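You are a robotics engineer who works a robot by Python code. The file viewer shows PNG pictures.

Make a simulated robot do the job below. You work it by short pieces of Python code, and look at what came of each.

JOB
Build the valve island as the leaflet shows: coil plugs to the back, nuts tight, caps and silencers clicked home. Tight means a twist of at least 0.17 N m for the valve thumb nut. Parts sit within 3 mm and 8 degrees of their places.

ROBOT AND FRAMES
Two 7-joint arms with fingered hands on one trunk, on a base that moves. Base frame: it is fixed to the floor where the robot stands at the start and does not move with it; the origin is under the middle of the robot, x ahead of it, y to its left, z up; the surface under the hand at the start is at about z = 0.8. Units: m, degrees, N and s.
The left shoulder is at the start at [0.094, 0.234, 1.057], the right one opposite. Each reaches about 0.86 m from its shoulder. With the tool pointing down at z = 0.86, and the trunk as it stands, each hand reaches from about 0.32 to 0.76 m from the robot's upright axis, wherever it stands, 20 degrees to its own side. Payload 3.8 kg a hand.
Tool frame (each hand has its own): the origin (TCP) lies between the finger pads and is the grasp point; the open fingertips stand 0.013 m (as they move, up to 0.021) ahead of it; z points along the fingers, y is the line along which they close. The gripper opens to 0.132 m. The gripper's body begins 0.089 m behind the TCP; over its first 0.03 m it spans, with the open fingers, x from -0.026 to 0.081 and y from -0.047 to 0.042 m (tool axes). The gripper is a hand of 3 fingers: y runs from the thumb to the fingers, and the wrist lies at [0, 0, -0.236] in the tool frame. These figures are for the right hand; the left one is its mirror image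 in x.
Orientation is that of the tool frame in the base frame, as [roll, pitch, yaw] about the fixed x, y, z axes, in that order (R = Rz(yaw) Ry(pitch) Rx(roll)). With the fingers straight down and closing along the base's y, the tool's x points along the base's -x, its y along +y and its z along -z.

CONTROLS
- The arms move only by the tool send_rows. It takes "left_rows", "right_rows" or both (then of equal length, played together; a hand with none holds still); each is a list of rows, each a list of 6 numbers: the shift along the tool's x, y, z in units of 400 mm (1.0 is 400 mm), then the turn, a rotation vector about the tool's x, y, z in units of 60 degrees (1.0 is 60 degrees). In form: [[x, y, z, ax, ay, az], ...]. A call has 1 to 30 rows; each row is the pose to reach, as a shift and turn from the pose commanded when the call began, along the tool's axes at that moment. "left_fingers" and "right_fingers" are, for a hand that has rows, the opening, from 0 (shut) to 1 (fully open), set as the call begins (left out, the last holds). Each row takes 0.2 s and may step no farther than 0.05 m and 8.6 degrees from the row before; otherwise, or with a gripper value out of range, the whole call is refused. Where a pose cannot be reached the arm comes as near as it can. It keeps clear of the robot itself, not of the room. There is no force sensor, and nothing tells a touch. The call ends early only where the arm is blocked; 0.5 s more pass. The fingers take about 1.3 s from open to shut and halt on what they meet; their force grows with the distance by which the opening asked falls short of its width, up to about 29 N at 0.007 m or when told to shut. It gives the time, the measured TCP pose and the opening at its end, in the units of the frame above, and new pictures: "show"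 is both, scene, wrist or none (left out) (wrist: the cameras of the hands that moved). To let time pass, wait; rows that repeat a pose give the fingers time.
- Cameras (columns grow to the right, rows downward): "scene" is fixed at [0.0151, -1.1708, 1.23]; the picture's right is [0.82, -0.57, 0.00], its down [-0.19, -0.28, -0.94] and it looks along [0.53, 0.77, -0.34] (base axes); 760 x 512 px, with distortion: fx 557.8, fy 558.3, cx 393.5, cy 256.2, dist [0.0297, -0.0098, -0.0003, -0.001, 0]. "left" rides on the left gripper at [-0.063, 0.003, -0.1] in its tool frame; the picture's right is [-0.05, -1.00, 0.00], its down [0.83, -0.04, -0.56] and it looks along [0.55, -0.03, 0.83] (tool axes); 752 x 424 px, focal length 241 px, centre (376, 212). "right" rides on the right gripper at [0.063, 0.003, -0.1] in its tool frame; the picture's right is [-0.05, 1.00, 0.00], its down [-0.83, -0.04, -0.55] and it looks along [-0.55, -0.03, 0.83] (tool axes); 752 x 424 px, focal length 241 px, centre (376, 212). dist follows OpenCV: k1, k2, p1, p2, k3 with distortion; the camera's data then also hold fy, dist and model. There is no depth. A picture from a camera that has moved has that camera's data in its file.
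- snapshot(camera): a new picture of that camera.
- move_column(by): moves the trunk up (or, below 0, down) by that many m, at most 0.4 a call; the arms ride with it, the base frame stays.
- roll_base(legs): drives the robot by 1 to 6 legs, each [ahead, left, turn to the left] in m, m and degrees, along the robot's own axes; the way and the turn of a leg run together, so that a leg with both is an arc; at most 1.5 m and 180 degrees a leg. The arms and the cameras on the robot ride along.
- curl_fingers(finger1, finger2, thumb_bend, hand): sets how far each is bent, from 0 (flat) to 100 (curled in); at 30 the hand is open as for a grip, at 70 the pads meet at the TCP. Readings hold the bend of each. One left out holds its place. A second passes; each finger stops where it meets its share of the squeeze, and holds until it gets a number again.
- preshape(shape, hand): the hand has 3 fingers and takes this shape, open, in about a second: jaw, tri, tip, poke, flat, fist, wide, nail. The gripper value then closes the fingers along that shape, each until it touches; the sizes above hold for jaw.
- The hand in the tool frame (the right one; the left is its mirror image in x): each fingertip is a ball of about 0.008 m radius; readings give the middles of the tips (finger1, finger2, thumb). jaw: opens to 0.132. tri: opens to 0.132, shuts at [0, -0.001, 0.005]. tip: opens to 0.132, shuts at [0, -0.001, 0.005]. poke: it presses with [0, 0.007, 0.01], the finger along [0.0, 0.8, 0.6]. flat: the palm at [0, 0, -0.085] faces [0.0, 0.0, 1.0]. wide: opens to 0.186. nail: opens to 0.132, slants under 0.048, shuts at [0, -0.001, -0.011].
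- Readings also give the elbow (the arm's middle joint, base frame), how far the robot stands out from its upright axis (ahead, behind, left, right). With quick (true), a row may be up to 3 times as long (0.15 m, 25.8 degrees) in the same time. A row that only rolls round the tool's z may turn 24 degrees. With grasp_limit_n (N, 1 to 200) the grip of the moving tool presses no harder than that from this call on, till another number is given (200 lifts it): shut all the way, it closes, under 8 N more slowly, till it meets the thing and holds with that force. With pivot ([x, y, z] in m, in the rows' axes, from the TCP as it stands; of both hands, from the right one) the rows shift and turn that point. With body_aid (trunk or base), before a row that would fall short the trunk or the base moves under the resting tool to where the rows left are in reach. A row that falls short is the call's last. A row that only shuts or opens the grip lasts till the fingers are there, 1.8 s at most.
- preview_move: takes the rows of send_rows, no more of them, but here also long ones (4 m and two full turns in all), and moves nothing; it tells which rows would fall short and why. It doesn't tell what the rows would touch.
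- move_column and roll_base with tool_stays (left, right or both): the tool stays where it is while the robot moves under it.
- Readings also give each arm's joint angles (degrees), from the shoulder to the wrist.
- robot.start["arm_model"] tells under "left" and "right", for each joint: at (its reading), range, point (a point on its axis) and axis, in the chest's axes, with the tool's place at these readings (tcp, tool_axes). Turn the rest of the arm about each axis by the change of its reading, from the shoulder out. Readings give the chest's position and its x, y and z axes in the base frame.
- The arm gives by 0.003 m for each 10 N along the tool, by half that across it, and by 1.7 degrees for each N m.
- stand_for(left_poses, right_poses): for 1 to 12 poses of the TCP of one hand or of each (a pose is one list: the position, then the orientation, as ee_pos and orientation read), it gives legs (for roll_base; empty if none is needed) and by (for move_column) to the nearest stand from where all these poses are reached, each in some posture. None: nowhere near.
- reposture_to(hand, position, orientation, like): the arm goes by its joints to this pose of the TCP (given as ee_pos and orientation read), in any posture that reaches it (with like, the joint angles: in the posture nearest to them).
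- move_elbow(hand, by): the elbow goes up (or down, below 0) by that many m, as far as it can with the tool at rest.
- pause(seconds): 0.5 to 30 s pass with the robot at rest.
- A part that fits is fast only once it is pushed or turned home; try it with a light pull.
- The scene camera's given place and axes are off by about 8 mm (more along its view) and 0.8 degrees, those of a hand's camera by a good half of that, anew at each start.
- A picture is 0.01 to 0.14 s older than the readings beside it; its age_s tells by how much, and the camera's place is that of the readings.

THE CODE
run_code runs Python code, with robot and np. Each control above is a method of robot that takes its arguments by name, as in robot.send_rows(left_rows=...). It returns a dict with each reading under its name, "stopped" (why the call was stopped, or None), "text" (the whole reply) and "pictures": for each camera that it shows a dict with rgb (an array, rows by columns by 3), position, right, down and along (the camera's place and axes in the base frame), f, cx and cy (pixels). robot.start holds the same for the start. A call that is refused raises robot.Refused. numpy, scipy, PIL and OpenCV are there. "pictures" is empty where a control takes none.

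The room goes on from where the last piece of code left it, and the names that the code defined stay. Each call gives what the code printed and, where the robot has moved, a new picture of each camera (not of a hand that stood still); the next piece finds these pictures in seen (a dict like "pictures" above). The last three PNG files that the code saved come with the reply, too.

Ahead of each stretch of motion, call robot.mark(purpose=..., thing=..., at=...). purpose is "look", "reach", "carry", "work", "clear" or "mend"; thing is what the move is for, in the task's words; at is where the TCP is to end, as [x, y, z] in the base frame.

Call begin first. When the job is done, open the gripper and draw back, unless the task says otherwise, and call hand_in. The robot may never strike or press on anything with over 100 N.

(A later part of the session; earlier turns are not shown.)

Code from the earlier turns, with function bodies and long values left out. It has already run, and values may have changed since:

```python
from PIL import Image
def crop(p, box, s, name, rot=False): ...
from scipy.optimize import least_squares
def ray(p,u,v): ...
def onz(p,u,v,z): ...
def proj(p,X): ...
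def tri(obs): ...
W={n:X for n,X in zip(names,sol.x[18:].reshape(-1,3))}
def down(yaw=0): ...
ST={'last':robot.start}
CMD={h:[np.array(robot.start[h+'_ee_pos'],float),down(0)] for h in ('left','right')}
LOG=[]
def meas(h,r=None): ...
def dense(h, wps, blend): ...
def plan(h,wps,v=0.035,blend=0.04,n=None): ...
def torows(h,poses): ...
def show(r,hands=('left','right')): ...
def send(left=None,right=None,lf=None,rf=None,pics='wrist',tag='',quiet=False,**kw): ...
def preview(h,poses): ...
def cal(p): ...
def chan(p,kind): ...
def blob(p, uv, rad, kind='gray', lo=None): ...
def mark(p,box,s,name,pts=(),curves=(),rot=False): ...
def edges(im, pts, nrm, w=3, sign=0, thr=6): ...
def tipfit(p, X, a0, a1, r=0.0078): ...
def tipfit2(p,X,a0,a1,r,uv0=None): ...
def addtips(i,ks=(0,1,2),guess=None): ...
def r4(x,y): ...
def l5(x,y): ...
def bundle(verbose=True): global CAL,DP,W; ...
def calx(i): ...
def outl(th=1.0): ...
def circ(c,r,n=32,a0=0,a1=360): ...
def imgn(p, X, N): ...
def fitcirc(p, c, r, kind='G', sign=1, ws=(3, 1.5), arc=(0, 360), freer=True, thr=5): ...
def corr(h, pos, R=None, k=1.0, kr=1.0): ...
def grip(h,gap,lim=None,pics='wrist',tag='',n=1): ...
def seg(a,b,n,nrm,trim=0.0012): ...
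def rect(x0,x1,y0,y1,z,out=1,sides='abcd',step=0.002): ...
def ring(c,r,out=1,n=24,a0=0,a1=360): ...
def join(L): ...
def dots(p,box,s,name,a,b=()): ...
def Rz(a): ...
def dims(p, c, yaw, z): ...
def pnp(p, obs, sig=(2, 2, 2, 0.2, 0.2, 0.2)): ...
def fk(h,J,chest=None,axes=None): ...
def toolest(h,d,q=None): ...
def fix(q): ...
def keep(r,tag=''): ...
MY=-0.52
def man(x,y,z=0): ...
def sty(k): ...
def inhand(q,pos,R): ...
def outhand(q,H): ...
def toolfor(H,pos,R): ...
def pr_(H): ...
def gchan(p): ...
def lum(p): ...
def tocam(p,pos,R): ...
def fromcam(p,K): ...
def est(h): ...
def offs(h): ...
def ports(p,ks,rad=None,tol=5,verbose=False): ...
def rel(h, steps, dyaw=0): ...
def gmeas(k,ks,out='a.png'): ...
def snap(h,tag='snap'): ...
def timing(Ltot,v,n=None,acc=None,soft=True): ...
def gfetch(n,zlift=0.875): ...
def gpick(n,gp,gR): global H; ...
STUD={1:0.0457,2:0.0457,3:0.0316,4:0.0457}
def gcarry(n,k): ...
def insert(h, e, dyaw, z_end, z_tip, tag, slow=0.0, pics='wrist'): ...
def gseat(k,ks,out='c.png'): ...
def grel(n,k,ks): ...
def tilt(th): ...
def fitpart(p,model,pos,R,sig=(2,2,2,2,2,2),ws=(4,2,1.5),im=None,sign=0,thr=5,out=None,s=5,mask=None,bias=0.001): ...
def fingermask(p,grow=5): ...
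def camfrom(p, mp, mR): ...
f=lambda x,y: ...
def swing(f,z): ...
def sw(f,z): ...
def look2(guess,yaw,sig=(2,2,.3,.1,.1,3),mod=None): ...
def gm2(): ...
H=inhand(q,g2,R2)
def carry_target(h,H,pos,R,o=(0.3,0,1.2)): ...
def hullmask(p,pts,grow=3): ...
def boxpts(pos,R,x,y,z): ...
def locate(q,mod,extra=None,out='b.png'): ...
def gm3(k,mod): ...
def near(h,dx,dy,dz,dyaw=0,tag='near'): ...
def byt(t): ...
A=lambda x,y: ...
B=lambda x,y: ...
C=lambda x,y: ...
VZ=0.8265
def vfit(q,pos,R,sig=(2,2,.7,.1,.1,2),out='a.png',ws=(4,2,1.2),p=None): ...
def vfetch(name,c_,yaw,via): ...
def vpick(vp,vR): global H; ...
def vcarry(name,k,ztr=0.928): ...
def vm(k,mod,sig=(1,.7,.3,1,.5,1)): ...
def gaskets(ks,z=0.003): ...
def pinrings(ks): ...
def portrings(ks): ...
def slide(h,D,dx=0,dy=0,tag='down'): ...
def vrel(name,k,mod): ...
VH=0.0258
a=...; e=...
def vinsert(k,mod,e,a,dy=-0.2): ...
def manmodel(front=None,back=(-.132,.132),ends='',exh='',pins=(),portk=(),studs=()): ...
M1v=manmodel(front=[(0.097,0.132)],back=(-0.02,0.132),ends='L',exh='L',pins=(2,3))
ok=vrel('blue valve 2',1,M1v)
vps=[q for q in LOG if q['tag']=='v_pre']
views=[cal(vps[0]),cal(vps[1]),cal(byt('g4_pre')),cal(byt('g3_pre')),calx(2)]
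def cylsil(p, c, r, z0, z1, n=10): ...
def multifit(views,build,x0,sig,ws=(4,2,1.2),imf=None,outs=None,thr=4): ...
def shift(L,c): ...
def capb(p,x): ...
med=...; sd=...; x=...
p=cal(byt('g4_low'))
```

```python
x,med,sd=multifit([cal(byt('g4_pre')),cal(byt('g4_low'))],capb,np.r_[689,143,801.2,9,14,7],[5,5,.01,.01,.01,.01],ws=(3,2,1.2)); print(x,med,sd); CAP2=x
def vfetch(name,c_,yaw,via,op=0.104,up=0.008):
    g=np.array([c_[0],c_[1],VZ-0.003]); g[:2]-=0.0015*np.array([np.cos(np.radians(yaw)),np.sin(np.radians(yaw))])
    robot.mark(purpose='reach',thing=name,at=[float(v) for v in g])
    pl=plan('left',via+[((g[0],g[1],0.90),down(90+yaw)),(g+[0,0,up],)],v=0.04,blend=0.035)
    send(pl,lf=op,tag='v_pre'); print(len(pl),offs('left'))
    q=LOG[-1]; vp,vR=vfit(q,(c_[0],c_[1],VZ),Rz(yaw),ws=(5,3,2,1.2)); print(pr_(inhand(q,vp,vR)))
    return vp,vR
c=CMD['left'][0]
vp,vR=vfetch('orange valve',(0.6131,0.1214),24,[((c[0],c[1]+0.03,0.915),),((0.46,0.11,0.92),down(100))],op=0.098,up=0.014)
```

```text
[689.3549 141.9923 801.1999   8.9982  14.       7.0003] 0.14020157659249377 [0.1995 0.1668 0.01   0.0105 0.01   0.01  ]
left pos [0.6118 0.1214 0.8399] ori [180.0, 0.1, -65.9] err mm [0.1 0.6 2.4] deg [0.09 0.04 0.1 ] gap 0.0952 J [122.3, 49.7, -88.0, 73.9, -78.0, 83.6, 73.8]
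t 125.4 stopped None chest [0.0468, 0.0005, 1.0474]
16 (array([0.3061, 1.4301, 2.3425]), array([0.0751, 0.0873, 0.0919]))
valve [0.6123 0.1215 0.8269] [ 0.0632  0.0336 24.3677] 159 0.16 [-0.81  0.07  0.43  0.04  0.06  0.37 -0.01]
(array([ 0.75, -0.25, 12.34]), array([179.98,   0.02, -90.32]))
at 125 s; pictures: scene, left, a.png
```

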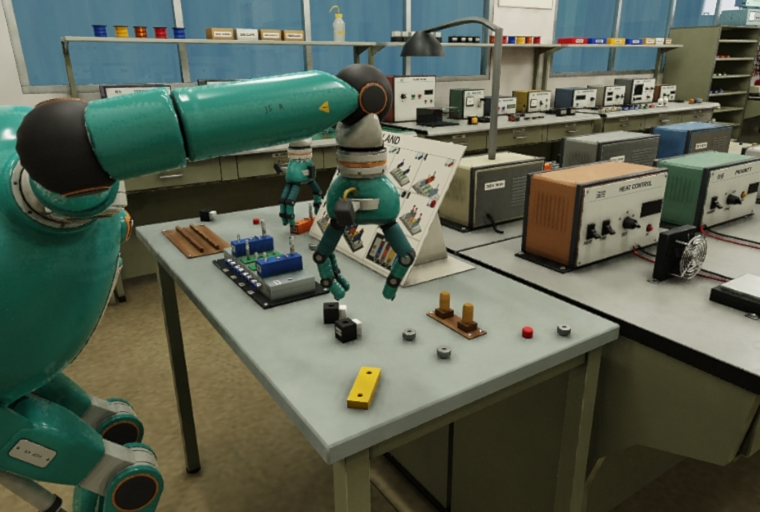

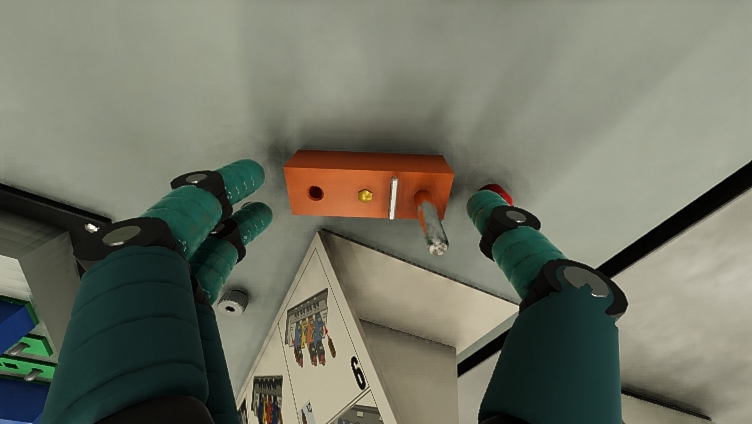

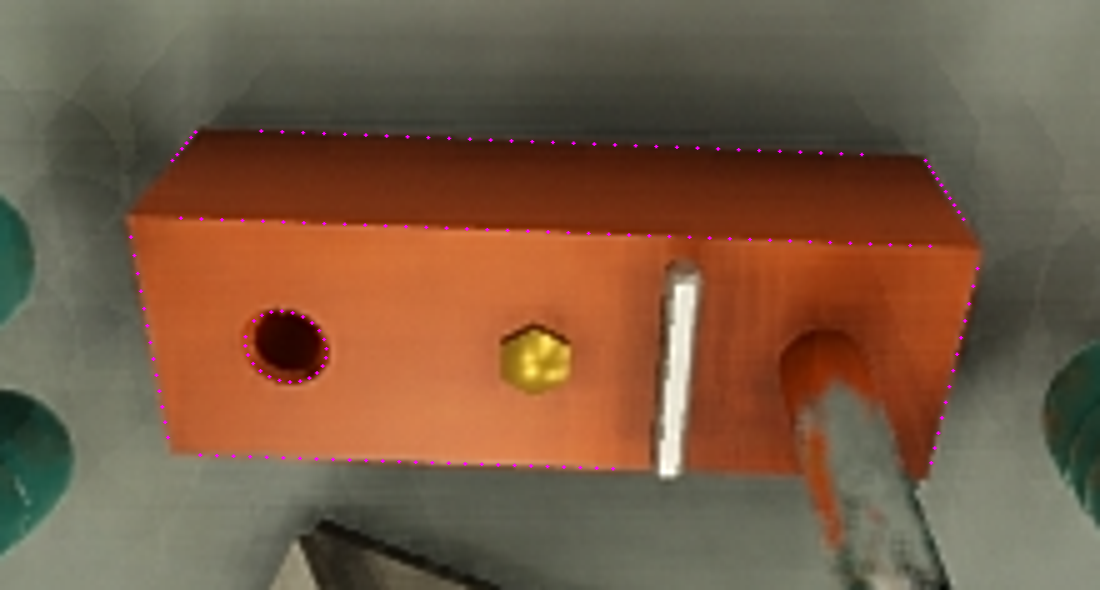

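```python
ok=vpick(vp,vR)
if ok:
    tp,tR=carry_target('left',H,man(0.001,sty(2)+0.001,0.0457+VH+0.011),Rz(MY))
    robot.mark(purpose='carry',thing='orange valve to station 2',at=[float(tp[0]),float(tp[1]),0.86])
    c=CMD['left'][0]
    pl=plan('left',[((c[0]-0.005,c[1]+0.004,0.89),),((0.48,0.10,0.935),down(100)),((tp[0]+0.003,-0.02,0.947),tR),((tp[0],tp[1],0.947),),(tp,)],v=0.038,blend=[0.04,0.05,0.03,0.012])
    send(pl,tag='v_over'); print(len(pl),offs('left'),ST['last']['left_fingertips'])
    M2v=manmodel(back=(-0.132,0.132),pins=(2,3),portk=(2,))
    e,a=vm(2,M2v)
```

```text
left pos [0.6121 0.1204 0.8229] ori [180.0, 0.2, -65.9] err mm [1.5 0.9 1.2] deg [0.18 0.08 0.1 ] gap 0.0749 J [120.9, 49.1, -88.3, 74.1, -78.8, 82.1, 74.3]
t 128.3 stopped None chest [0.0469, 0.0005, 1.0474]
[[-0.0123, 0.0431, 0.0052], [0.0116, 0.0437, 0.0048], [0.0002, -0.0511, 0.0035]]
valve [0.6145 0.1226 0.8264] [ 0.2203  0.1223 24.5678] 157 0.21 [ 2.2   1.16 -0.55  0.11  0.15  0.2  -0.02]
in hand (array([-0.77, -3.71, -3.38]), array([-179.86,    0.01,  -90.53]))
left pos [ 0.3964 -0.1135  0.913 ] ori [179.9, -0.2, -91.0] err mm [-0.8  0.6  0.8] deg [-0.06  0.09  0.05] gap 0.0747 J [137.9, 26.9, -81.6, 93.2, -70.7, 84.8, 93.8]
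t 132.0 stopped None chest [0.0459, -0.0002, 1.0483]
17 (array([-1.2118,  0.1202,  1.1177]), array([-0.0647,  0.1349, -0.0371])) [[-0.0123, 0.0431, 0.0052], [0.0122, 0.0435, 0.0052], [0.0002, -0.0511, 0.0035]]
man 59 0.14 [-0.51  0.35  0.59  0.   -0.    0.    0.09] [0.1  0.2  0.52]
valve [ 0.4001 -0.114   0.9165] [-0.0776  0.4577 -0.8796] 148 0.14 [ 0.51 -0.33 -0.28  0.02  0.34 -0.27  0.16]
bottom of front hole rel. stud foot [ 0.096   0.112  55.9975] rear [ 0.093  -0.2437 55.5457] angles [-0.0786  0.4622 -0.364 ]
at 132 s; pictures: scene, left, c.png, b.png, a.png
```

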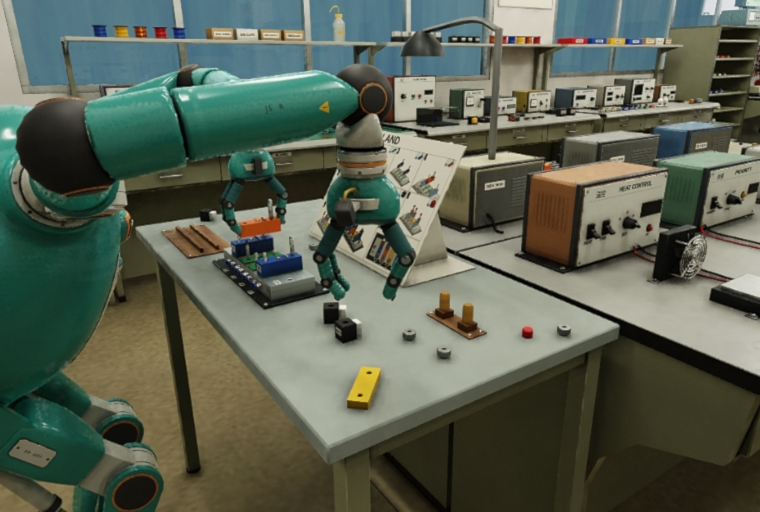

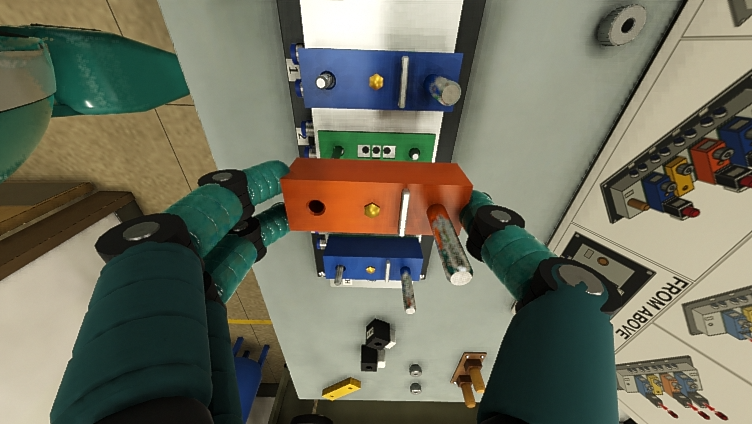

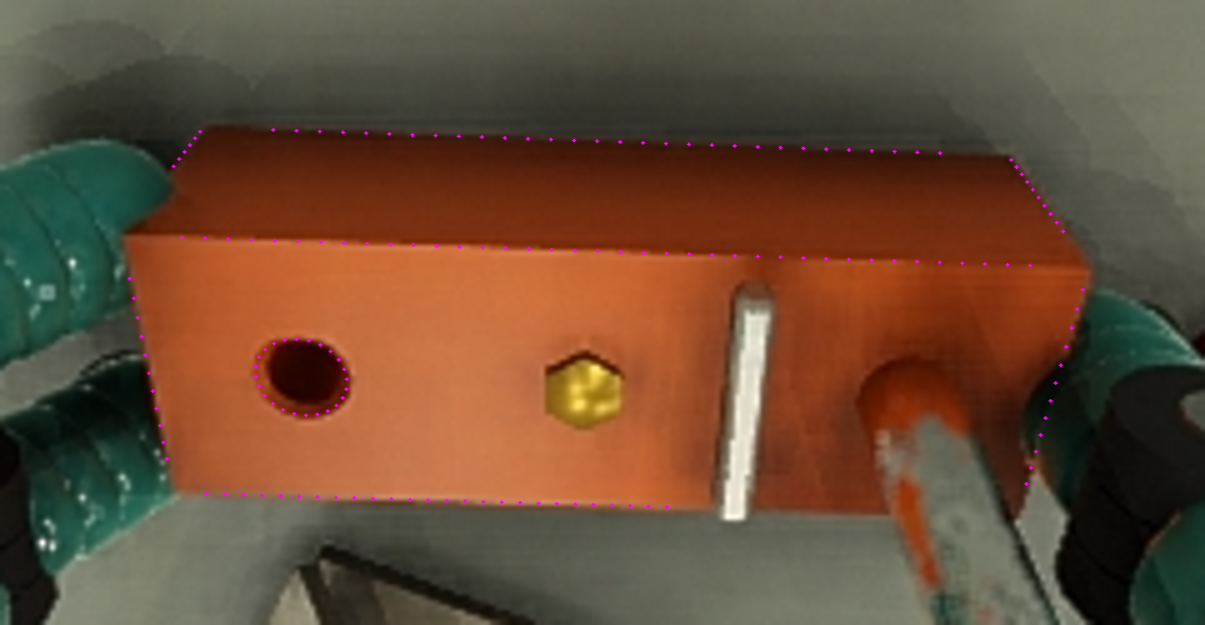

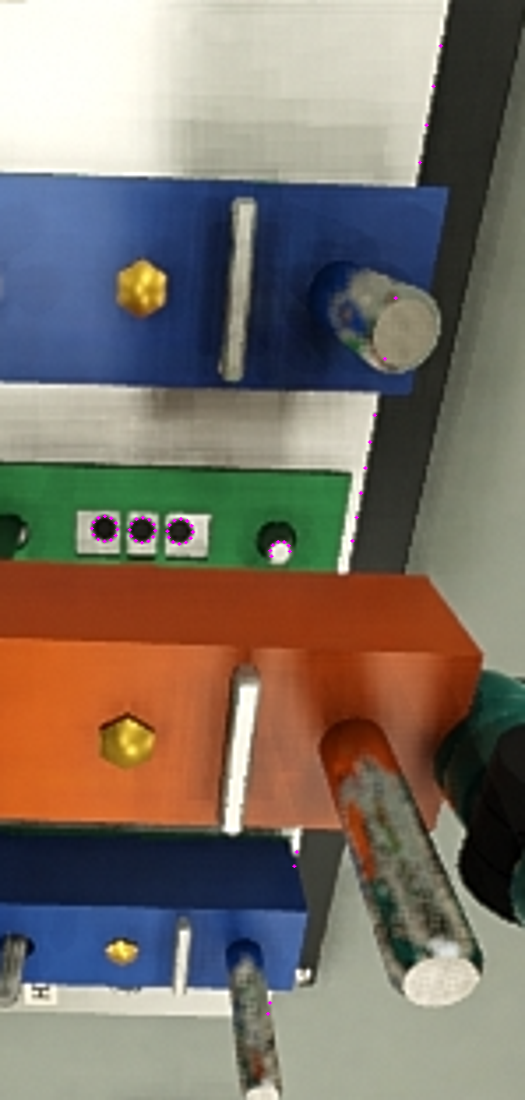

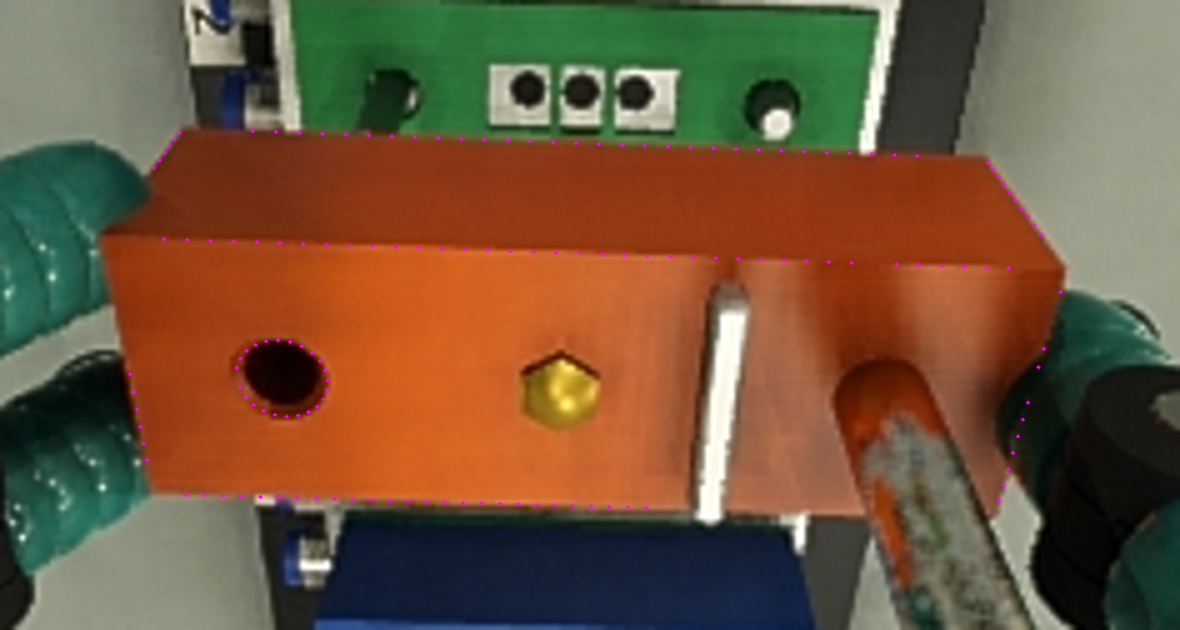

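```python
M2v=manmodel(back=(-0.02,0.132),front=[(0.097,0.132)],pins=(2,),portk=(2,),studs=(1,))
e,a=vm(2,M2v); e[0]+=0.5
ok=vinsert(2,M2v,e,a,dy=0); print(ok)
```

```text
man 67 0.11 [-0.57  0.38  0.83  0.05 -0.01  0.03  0.1 ] [0.08 0.11 0.28]
valve [ 0.4001 -0.114   0.9165] [-0.0776  0.4577 -0.8796] 148 0.14 [ 0.51 -0.33 -0.28  0.02  0.34 -0.27  0.16]
bottom of front hole rel. stud foot [ 0.1709  0.151  55.7465] rear [ 0.1678 -0.2305 55.2867] angles [-0.1305  0.4705 -0.3903]
left pos [ 0.3963 -0.1127  0.8988] ori [179.8, -0.1, -90.6] err mm [-0.5  1.5  2.1] deg [0.04 0.19 0.18] gap 0.0747 J [136.7, 26.5, -82.6, 94.0, -72.0, 83.4, 94.9]
t 133.5 stopped None chest [0.0459, -0.0002, 1.0483]
(array([-1.218 ,  0.5141,  1.8147]), array([-0.0159,  0.2172,  0.1304]))
man 37 0.14 [-0.34  1.13  0.42  0.04 -0.01  0.02  0.05] [0.1  0.11 0.35]
valve [ 0.3998 -0.1132  0.9012] [ 0.0222  0.607  -0.3727] 146 0.19 [ 0.44 -0.12 -0.    0.06  0.46 -0.26  0.04]
bottom of front hole rel. stud foot [-0.3622  0.0282 40.9811] rear [-0.3655  0.157  40.379 ] angles [-0.0195  0.6161  0.1318]
left pos [ 0.3958 -0.1152  0.8597] ori [179.9, -0.2, -90.7] err mm [-1.1 -0.9  2.5] deg [-0.06  0.09  0.08] gap 0.0746 J [133.7, 25.3, -85.1, 95.0, -75.6, 80.3, 96.0]
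t 135.5 stopped None chest [0.0458, -0.0001, 1.0484]
(array([-1.1539, -0.9095,  3.1586]), array([-0.0679,  0.0844,  0.0925]))
True
at 136 s; pictures: scene, left, b.png, a.png
```

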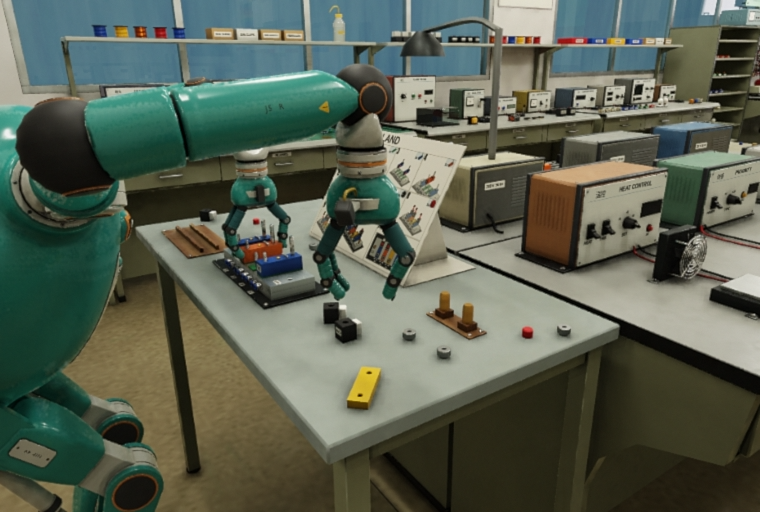

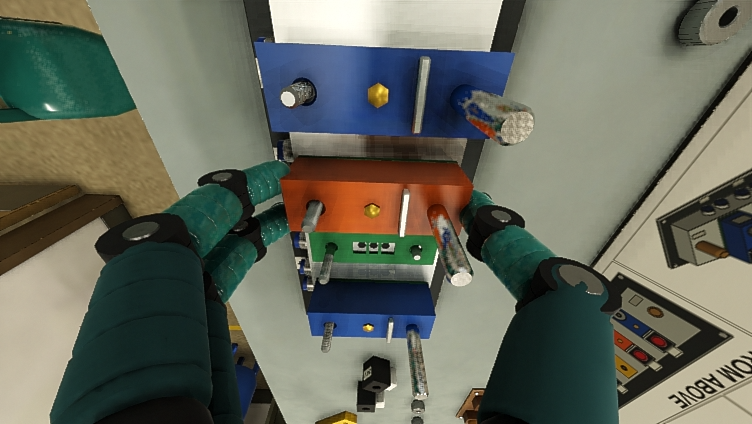

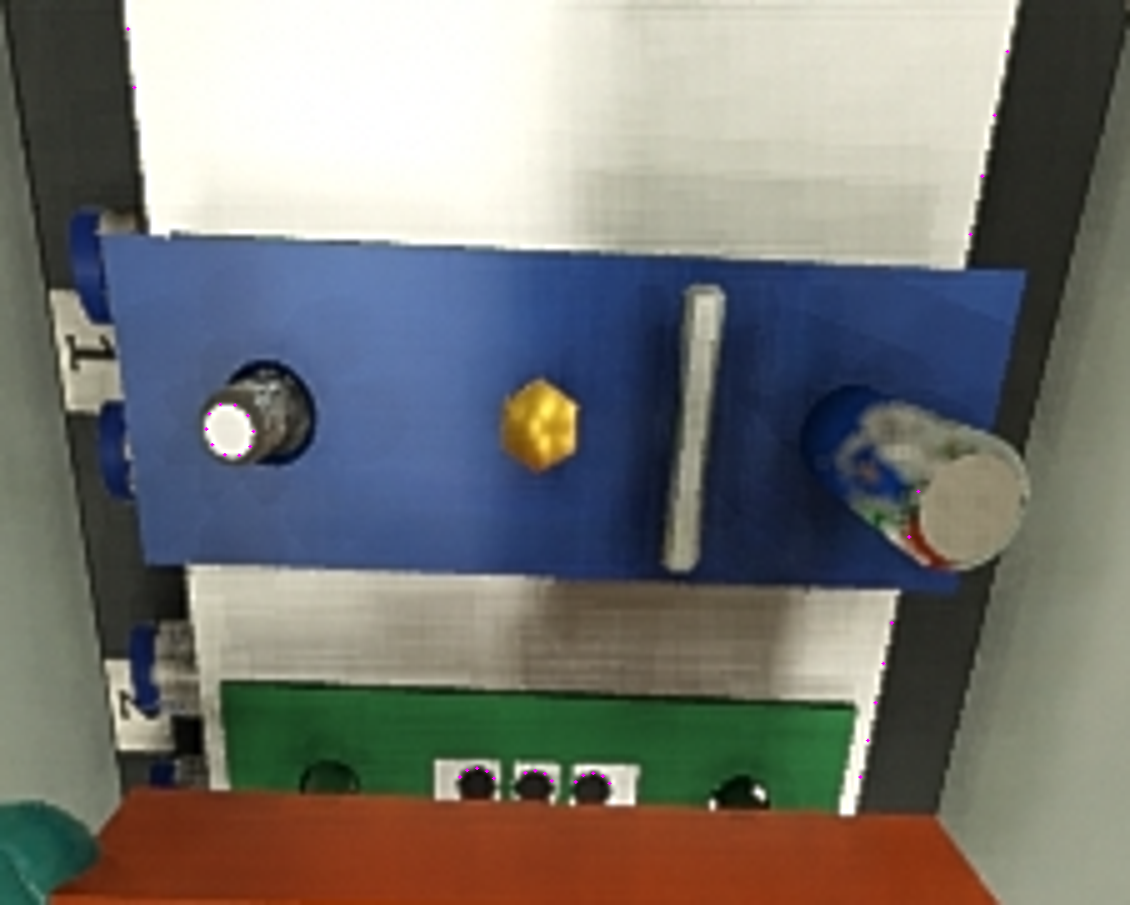

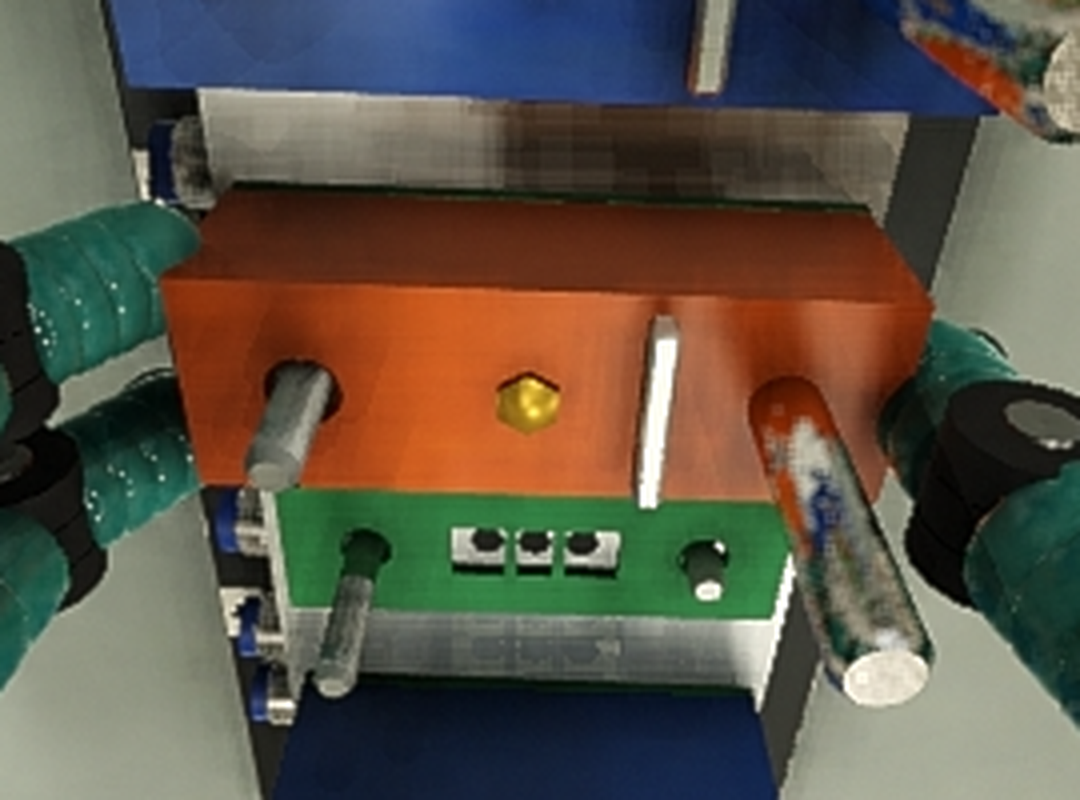

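```python
ok=vrel('orange valve',2,M2v); print(ok)
qs=[byt('g3_re3_grip'),[q for q in LOG if q['tag']=='snap' and q['cam']=='left'][-1],byt('g3_re2_low')]
for q,n in zip(qs[:2],'ab'): crop(q,(130,140,620,340),2.9,n+'.png')
sc_=[q for q in LOG if q['cam']=='scene']; print([q['tag'] for q in sc_])
p=calx(1); print('leaflet bottom',onz(p,490,228.5,0.801),onz(p,301,235,0.801))
print('leaflet top',tri([(calx(0),300+1000/6,115+188/6),(p,520-1193/5,410-45/5)]))
```

```text
left pos [ 0.3969 -0.1146  0.8579] ori [179.9, -0.2, -90.7] err mm [-0.  -0.3  0.7] deg [-0.06  0.09  0.08] gap 0.1005 J [133.6, 25.3, -85.2, 95.1, -75.8, 80.2, 96.1]
t 137.1 stopped None chest [0.0459, -0.0002, 1.0483]
man 17 0.11 [ 0.08  0.63  0.73  0.   -0.   -0.   -0.  ] [0.1  0.09 0.23]
seated [-0.1497 -0.4609  0.0958] [-0.0924  0.2007  0.2332] 0.13
True
['start', 'g1_above', 'g1_pre', 'snap']
leaflet bottom [0.6053 0.0721 0.801 ] [ 0.6019 -0.3537  0.801 ]
leaflet top (array([ 0.7482, -0.3513,  1.0649]), [array([ 0.1, -0.4]), array([ 0.2, -0.7])])
at 137 s; pictures: scene, left, c.png, a.png, b.png
```

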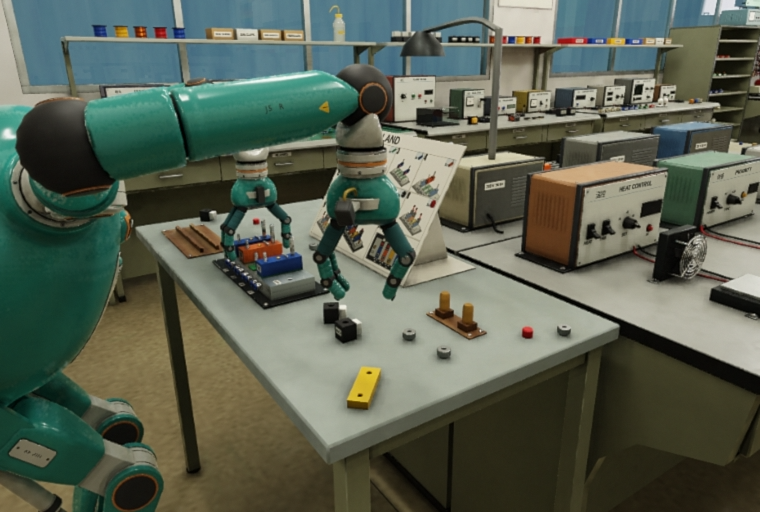

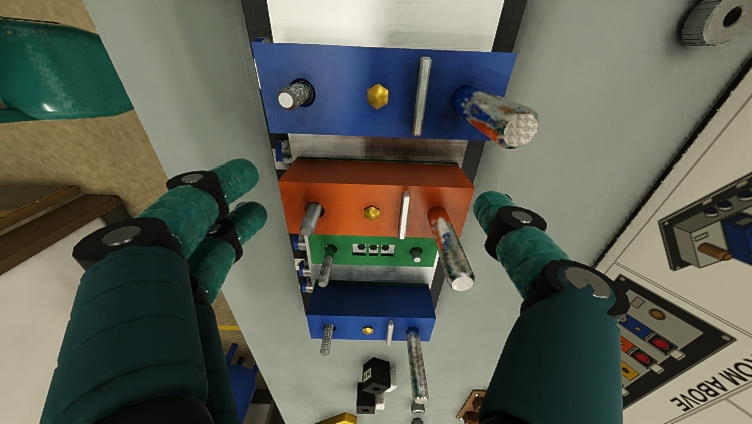

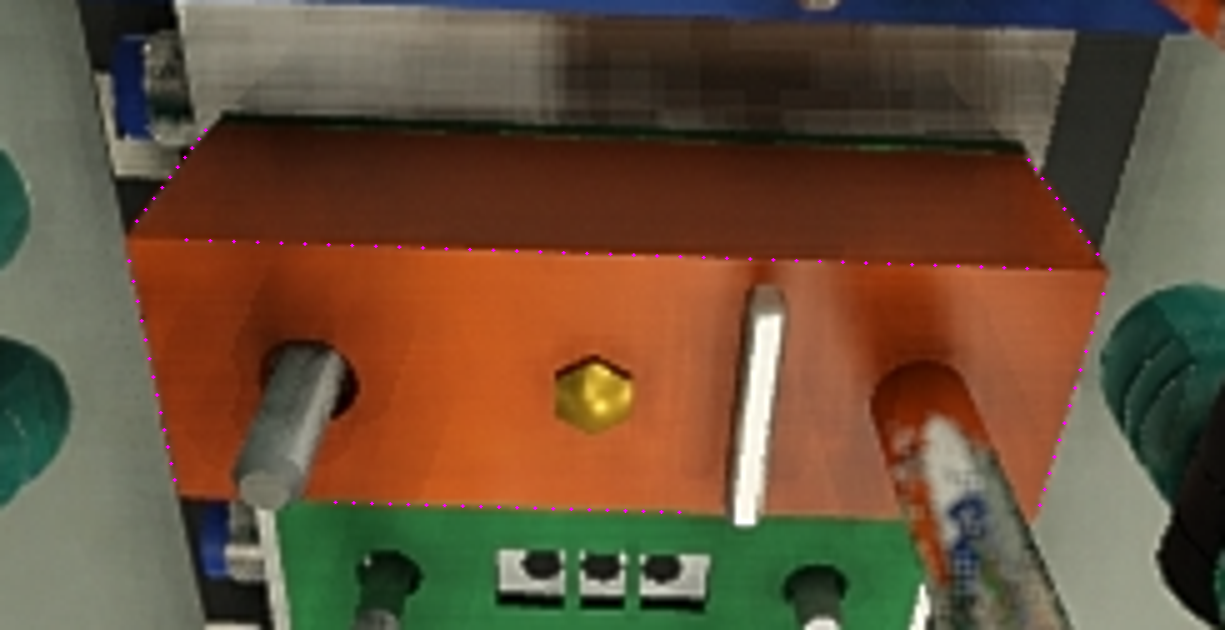

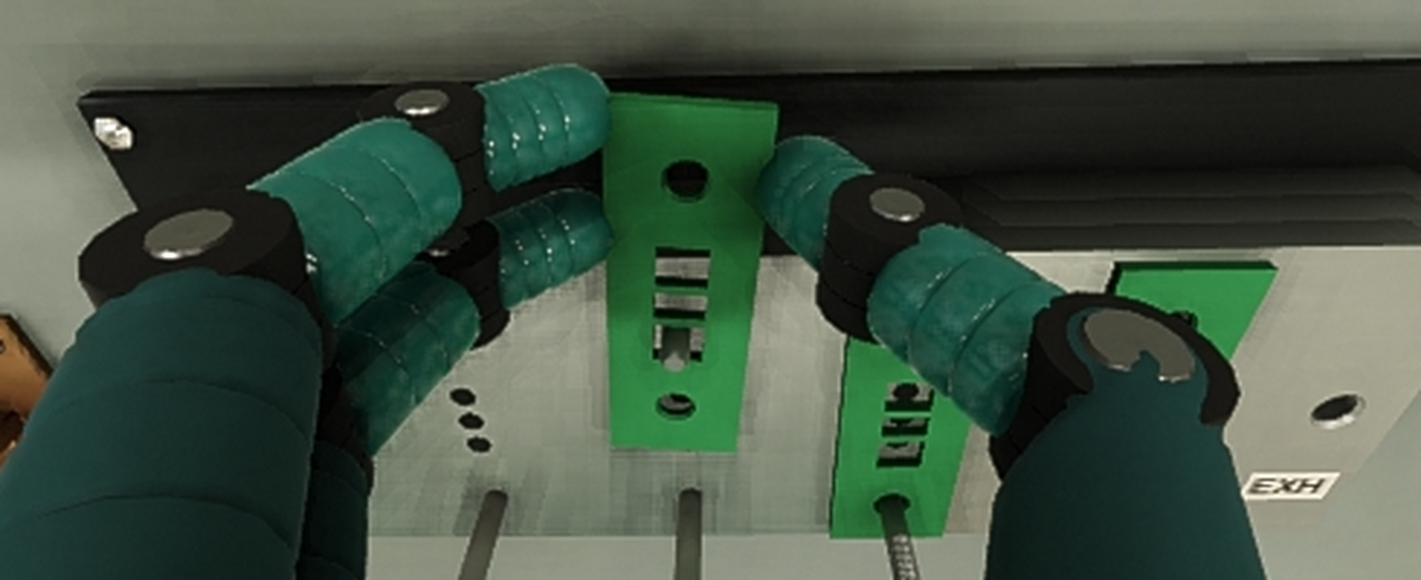

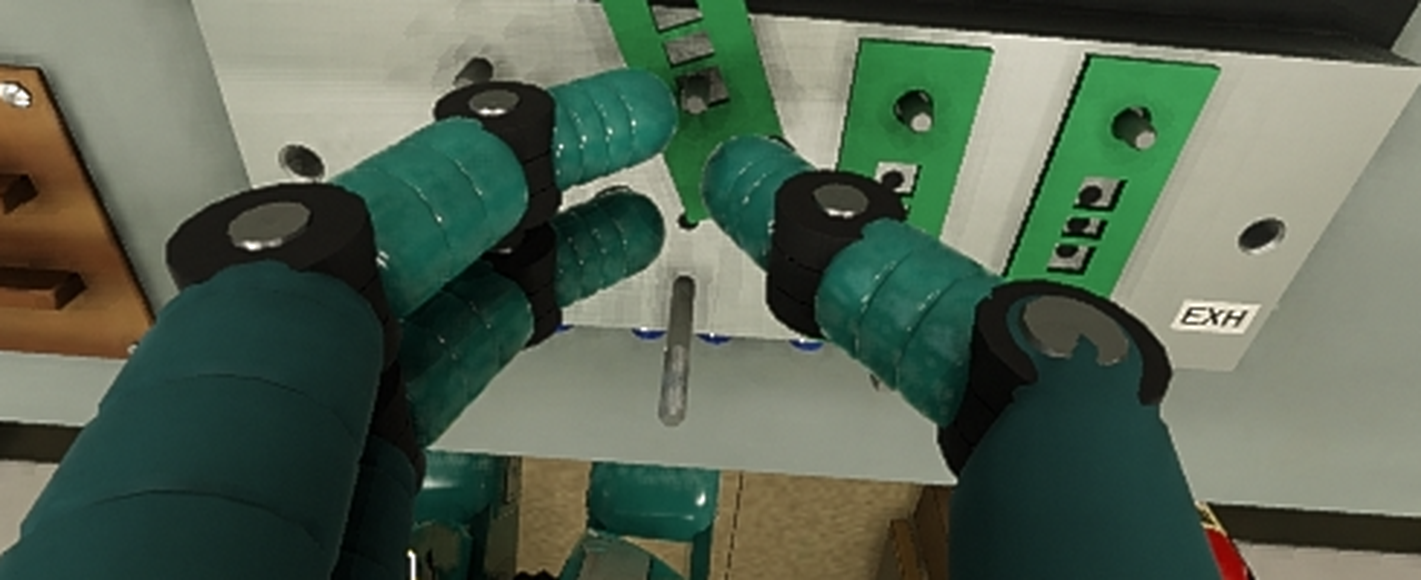

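```python
def onplane(q,u,v,xp):
    p=cal(q); o,d=ray(p,u,v); tp,tR=q['tool']; o=tR.inv().apply(o-tp); d=tR.inv().apply(d); return (o+d*(xp-o[0])/d[0])*1000
f=lambda x,y:(130+x/2.9-.5,140+y/2.9-.5)
for q,pts in ((qs[0],[(421,102),(188,235),(897,203),(1140,343)]),(qs[1],[(494,103),(268,226),(842,199),(1075,330)])):
    print([np.round(onplane(q,*f(*xy),xp),1) for xy,xp in zip(pts,(-0.0215,-0.0235,-0.0105,-0.0125))])
# scene view of right hand at gap 46
qr=LOG[4]; tp,tR=qr['tool']; ps=cal(LOG[3])
def sp(x,y,xp):
    o,d=ray(ps,300+x/8-.5,180+y/8-.5); o=tR.inv().apply(o-tp); d=tR.inv().apply(d); return np.round((o+d*(xp-o[0])/d[0])*1000,1)
print('f tip',sp(318,905,0.012),'dist',sp(207,824,0.0215),'mid',sp(153,622,0.0235),'edge',sp(107,622,0.0235),sp(170,824,0.0215),'base',sp(305,345,0.012))
print('t tip',sp(714,905,0),'dist',sp(750,811,0.0105),'mid',sp(850,643,0.0125),'edge',sp(930,600,0),'base',sp(710,360,0))
```

```text
[array([-21.5,  34.9, -14.5]), array([-23.5,  43.5, -47.4]), array([-10.5, -28.7, -17.1]), array([-12.5, -47.3, -45.4])]
[array([-21.5,  25.7, -13.9]), array([-23.5,  37.5, -45.6]), array([-10.5, -21.2, -16.6]), array([-12.5, -41.2, -43.7])]
f tip [12.  30.6  4.1] dist [ 21.5  45.4 -12.6] mid [ 23.5  52.1 -46.6] edge [ 23.5  59.5 -46.1] [ 21.5  51.5 -12.1] base [ 12.   29.7 -89. ]
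t tip [  0.  -31.6   4.2] dist [ 10.5 -39.3 -16.8] mid [ 12.5 -55.2 -46.5] edge [  0.  -65.7 -49.8] base [  0.  -31.  -86.6]
at 137 s; pictures: none, as the robot has not moved
```

```python
def fingerpts(yf,yt):
    # spheres (x,y,z,r) in mm; yf, yt: tip distances from the TCP line; z up from TCP
    S=[]
    def chain(pts):
        for a,b in zip(pts[:-1],pts[1:]):
            for t in np.linspace(0,1,9): S.append(np.array(a)*(1-t)+np.array(b)*t)
    for x in(-12,12): chain([(x,yf,-5,7.5),(x,yf+14.5,14.2,9),(x,37.5+0.65*(yf-11),46.5,11),(x,29.7,89,12)])
    chain([(0,-yt,-4.2,8.5),(0,-yt-8.8,16.8,10),(0,-(41.2+0.75*(yt-12)),44.5,12),(0,-31,87,13)])
    return np.array(S)
def sd_box(P,c,h):
    d=np.abs(P-c)-h; return np.linalg.norm(np.maximum(d,0),axis=1)+np.minimum(d.max(1),0)
def sd_cyl(P,c,r,z0,z1):
    d=np.stack([np.hypot(P[:,0]-c[0],P[:,1]-c[1])-r,np.abs(P[:,2]-(z0+z1)/2)-(z1-z0)/2],1); return np.linalg.norm(np.maximum(d,0),axis=1)+np.minimum(d.max(1),0)
TOP={1:29,2:29,3:15,4:29}
def obstacles(P,nuts=(),coils=(),caps=(),skip=()):
    o={}
    for k in (1,2,3,4):
        y=sty(k)*1000
        o[f'body{k}']=sd_box(P,np.array([0,y,TOP[k]/2]),np.array([42,14,TOP[k]/2]))
        o[f'stud{k}']=sd_cyl(P,(-28,y),3,0,STUD[k]*1000)
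        if k!=3:
            o[f'tube{k}']=sd_cyl(P,(28,y),4.5,0,69.3); o[f'bar{k}']=sd_box(P,np.array([13,y,31]),np.array([1.5,12.5,2.5]))
        if k in nuts: o[f'nut{k}']=sd_cyl(P,(-28,y),11,TOP[k],TOP[k]+13)
        if k in coils: o[f'coil{k}']=np.minimum(sd_box(P,np.array([28,y,43.5]),np.array([13,13,14.5])),sd_box(P,np.array([48,y,43]),np.array([7,9,11])))
        if k in caps: o[f'cap{k}']=sd_cyl(P,(28,y),9,58,73)
    for s in skip: o.pop(s,None)
    return o
def clearance(c,ztcp,yaw,yf,yt,yoff,**kw):
    S=fingerpts(yf,yt); P=S[:,:3].copy(); P[:,1]-=yoff
    P=Rz(yaw).apply(P)+[c[0],c[1],ztcp]
    o=obstacles(P,**kw); v={n:(d-S[:,3]).min() for n,d in o.items()}; n=min(v,key=v.get); return v[n],n
for k,nuts in ((3,()),(4,(3,)),(2,(3,)),(2,(3,1)),(1,(2,))):
    for opn in (0,3):
        print('station',k,nuts,'open' if opn else 'shut',' '.join(f"{yaw}:{v:.0f}{n if v<1.5 else ''}" for yaw in range(-180,180,15) for v,n in [clearance((-28,sty(k)*1000),TOP[k]+14.2,yaw,15.8+opn*1.4,15.8+opn,2.7,nuts=nuts,skip=(f'body{k}',f'stud{k}'))]))
qn=[q for q in LOG if q['tag'] in('g4_rel','g4_over')]
crop(qn[-1],(620,105,710,175),10,'a.png'); crop(qn[0],(560,85,630,150),10,'b.png')
```

```text
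station 3 () shut -180:4 -165:3 -150:3 -135:4 -120:6 -105:10 -90:14 -75:10 -60:6 -45:4 -30:3 -15:3 0:4 15:3 30:3 45:4 60:6 75:10 90:14 105:10 120:6 135:4 150:3 165:3
station 3 () open -180:1body2 -165:0body4 -150:0body4 -135:1body4 -120:4 -105:9 -90:14 -75:9 -60:4 -45:1body2 -30:0body2 -15:0body2 0:1body4 15:0body2 30:0body2 45:1body2 60:4 75:9 90:15 105:9 120:4 135:1body4 150:0body4 165:0body4
station 4 (3,) shut -180:13 -165:14 -150:15 -135:13 -120:8 -105:7 -90:12 -75:7 -60:8 -45:13 -30:14 -15:16 0:19 15:16 30:14 45:14 60:15 75:7 90:3 105:7 120:15 135:18 150:16 165:14
station 4 (3,) open -180:11 -165:12 -150:13 -135:11 -120:6 -105:4 -90:9 -75:4 -60:6 -45:11 -30:11 -15:13 0:16 15:13 30:11 45:12 60:13 75:5 90:1tube4 105:5 120:13 135:16 150:15 165:12
station 2 (3,) shut -180:10 -165:10 -150:12 -135:13 -120:8 -105:7 -90:12 -75:7 -60:8 -45:11 -30:10 -15:11 0:13 15:11 30:10 45:11 60:12 75:7 90:3 105:7 120:15 135:14 150:12 165:10
station 2 (3,) open -180:8 -165:8 -150:10 -135:11 -120:6 -105:4 -90:9 -75:4 -60:6 -45:9 -30:8 -15:7 0:11 15:7 30:8 45:9 60:10 75:5 90:1tube2 105:5 120:13 135:12 150:10 165:8
station 2 (3, 1) shut -180:7 -165:8 -150:12 -135:13 -120:8 -105:7 -90:12 -75:7 -60:8 -45:8 -30:6 -15:7 0:10 15:7 30:6 45:8 60:11 75:7 90:3 105:7 120:15 135:14 150:12 165:8
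station 2 (3, 1) open -180:4 -165:6 -150:10 -135:11 -120:6 -105:4 -90:9 -75:4 -60:6 -45:6 -30:3 -15:4 0:8 15:4 30:3 45:6 60:10 75:5 90:1tube2 105:5 120:13 135:12 150:10 165:6
station 1 (2,) shut -180:10 -165:7 -150:6 -135:8 -120:8 -105:7 -90:12 -75:7 -60:8 -45:13 -30:12 -15:8 0:7 15:8 30:12 45:15 60:15 75:7 90:3 105:7 120:11 135:8 150:6 165:7
station 1 (2,) open -180:8 -165:4 -150:3 -135:6 -120:6 -105:4 -90:9 -75:4 -60:6 -45:11 -30:10 -15:6 0:4 15:6 30:10 45:13 60:13 75:5 90:1tube1 105:5 120:10 135:6 150:3 165:4
at 137 s; pictures: a.png, b.png
```

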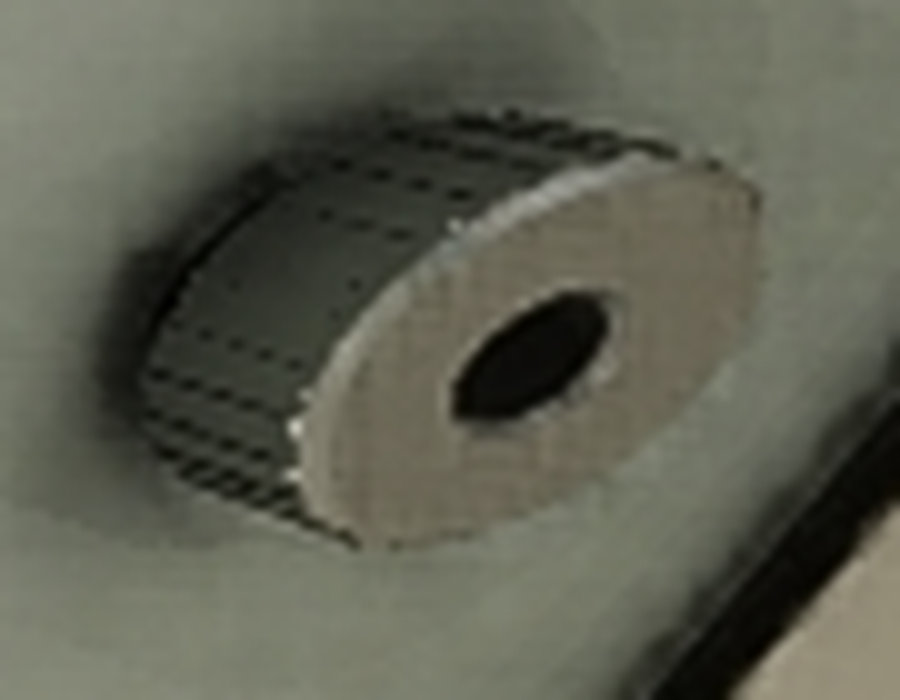

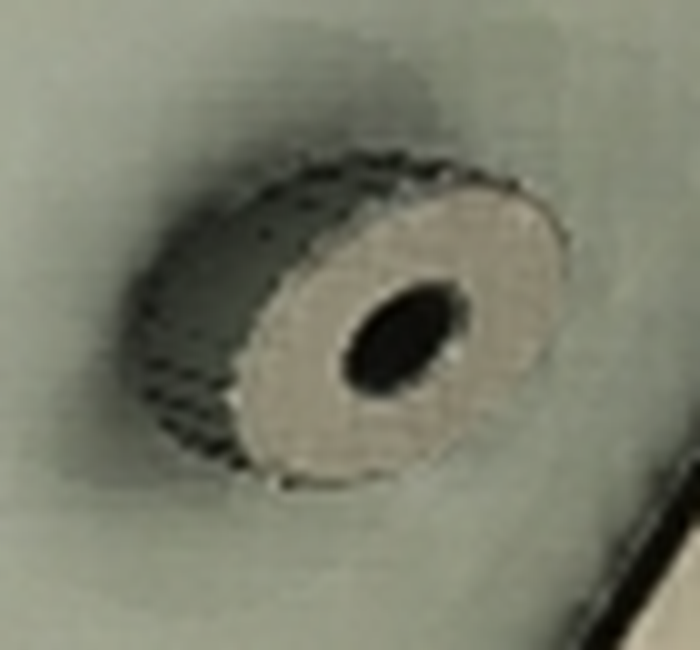

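```python
PC=(W['blA']+W['blB'])/2; d=W['blA']-W['blB']; PY=np.degrees(np.arctan2(d[1],d[0])); print(PC,PY,W['nut0'],offs('right'))
robot.mark(purpose='reach',thing='blank plate (left hand clears to wait over a thumb nut)',at=[float(PC[0]),float(PC[1]),0.814])
c=CMD['left'][0]
pr=plan('right',[((PC[0],PC[1],0.87),down(PY-90)),((PC[0]+0.001,PC[1]+0.001,0.828),)],v=0.042,blend=0.03)
pl=plan('left',[((c[0],c[1]+0.005,0.935),),((0.43,-0.02,0.94),down(105)),((0.548,-0.025,0.92),down(150)),((0.552,-0.03,0.885),)],n=len(pr),blend=[0.02,0.04,0.02])
print(len(pr)); pv=robot.preview_move(left_rows=torows('left',pl),right_rows=torows('right',pr)); print(pv['text'])
if 'short' not in pv['text']:
    r=send(pl,pr,rf=0.1,tag='pl_pre'); print(offs('right'),r['right_fingertips'])
    crop(LOG[-2] if LOG[-2]['cam']=='right' else LOG[-1],(240,120,520,270),5,'a.png')
```

```text
[ 0.3436 -0.6133  0.8124] 45.25710572135219 [ 0.56   -0.0352  0.8141] (array([-0.4004, -0.9588, -0.5673]), array([ 0.1976,  0.0933, -0.1067]))
17
every row is in reach
left fingertips at the last pose, as now bent (base frame): [[0.513, -0.075, 0.881], [0.533, -0.088, 0.881], [0.583, 0.023, 0.882]]
right fingertips at the last pose, as now bent (base frame): [[0.357, -0.582, 0.822], [0.374, -0.599, 0.822], [0.322, -0.635, 0.823]]
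left pos [ 0.5514 -0.0278  0.8865] ori [-179.8, -0.2, -30.0] err mm [-0.6  2.2  1.5] deg [ 0.07 -0.27  0.  ] gap 0.1006 J [132.8, 34.0, -90.2, 74.0, -71.6, 83.9, 126.3]
right pos [ 0.3434 -0.6108  0.8258] ori [179.9, -0.2, 135.3] err mm [-1.2  1.5 -2.2] deg [0.21 0.07 0.04] gap 0.0993 J [104.9, 125.6, -97.1, 97.6, 107.8, -71.8, -53.8]
t 140.9 stopped None chest [0.0455, 0.0007, 1.0488]
(array([-1.3307,  1.5077, -1.9271]), array([0.226 , 0.0728, 0.0789])) [[0.0119, 0.0575, 0.0047], [-0.0118, 0.0577, 0.0055], [0.0002, -0.0591, 0.004]]
at 141 s; pictures: scene, right, left, a.png
```

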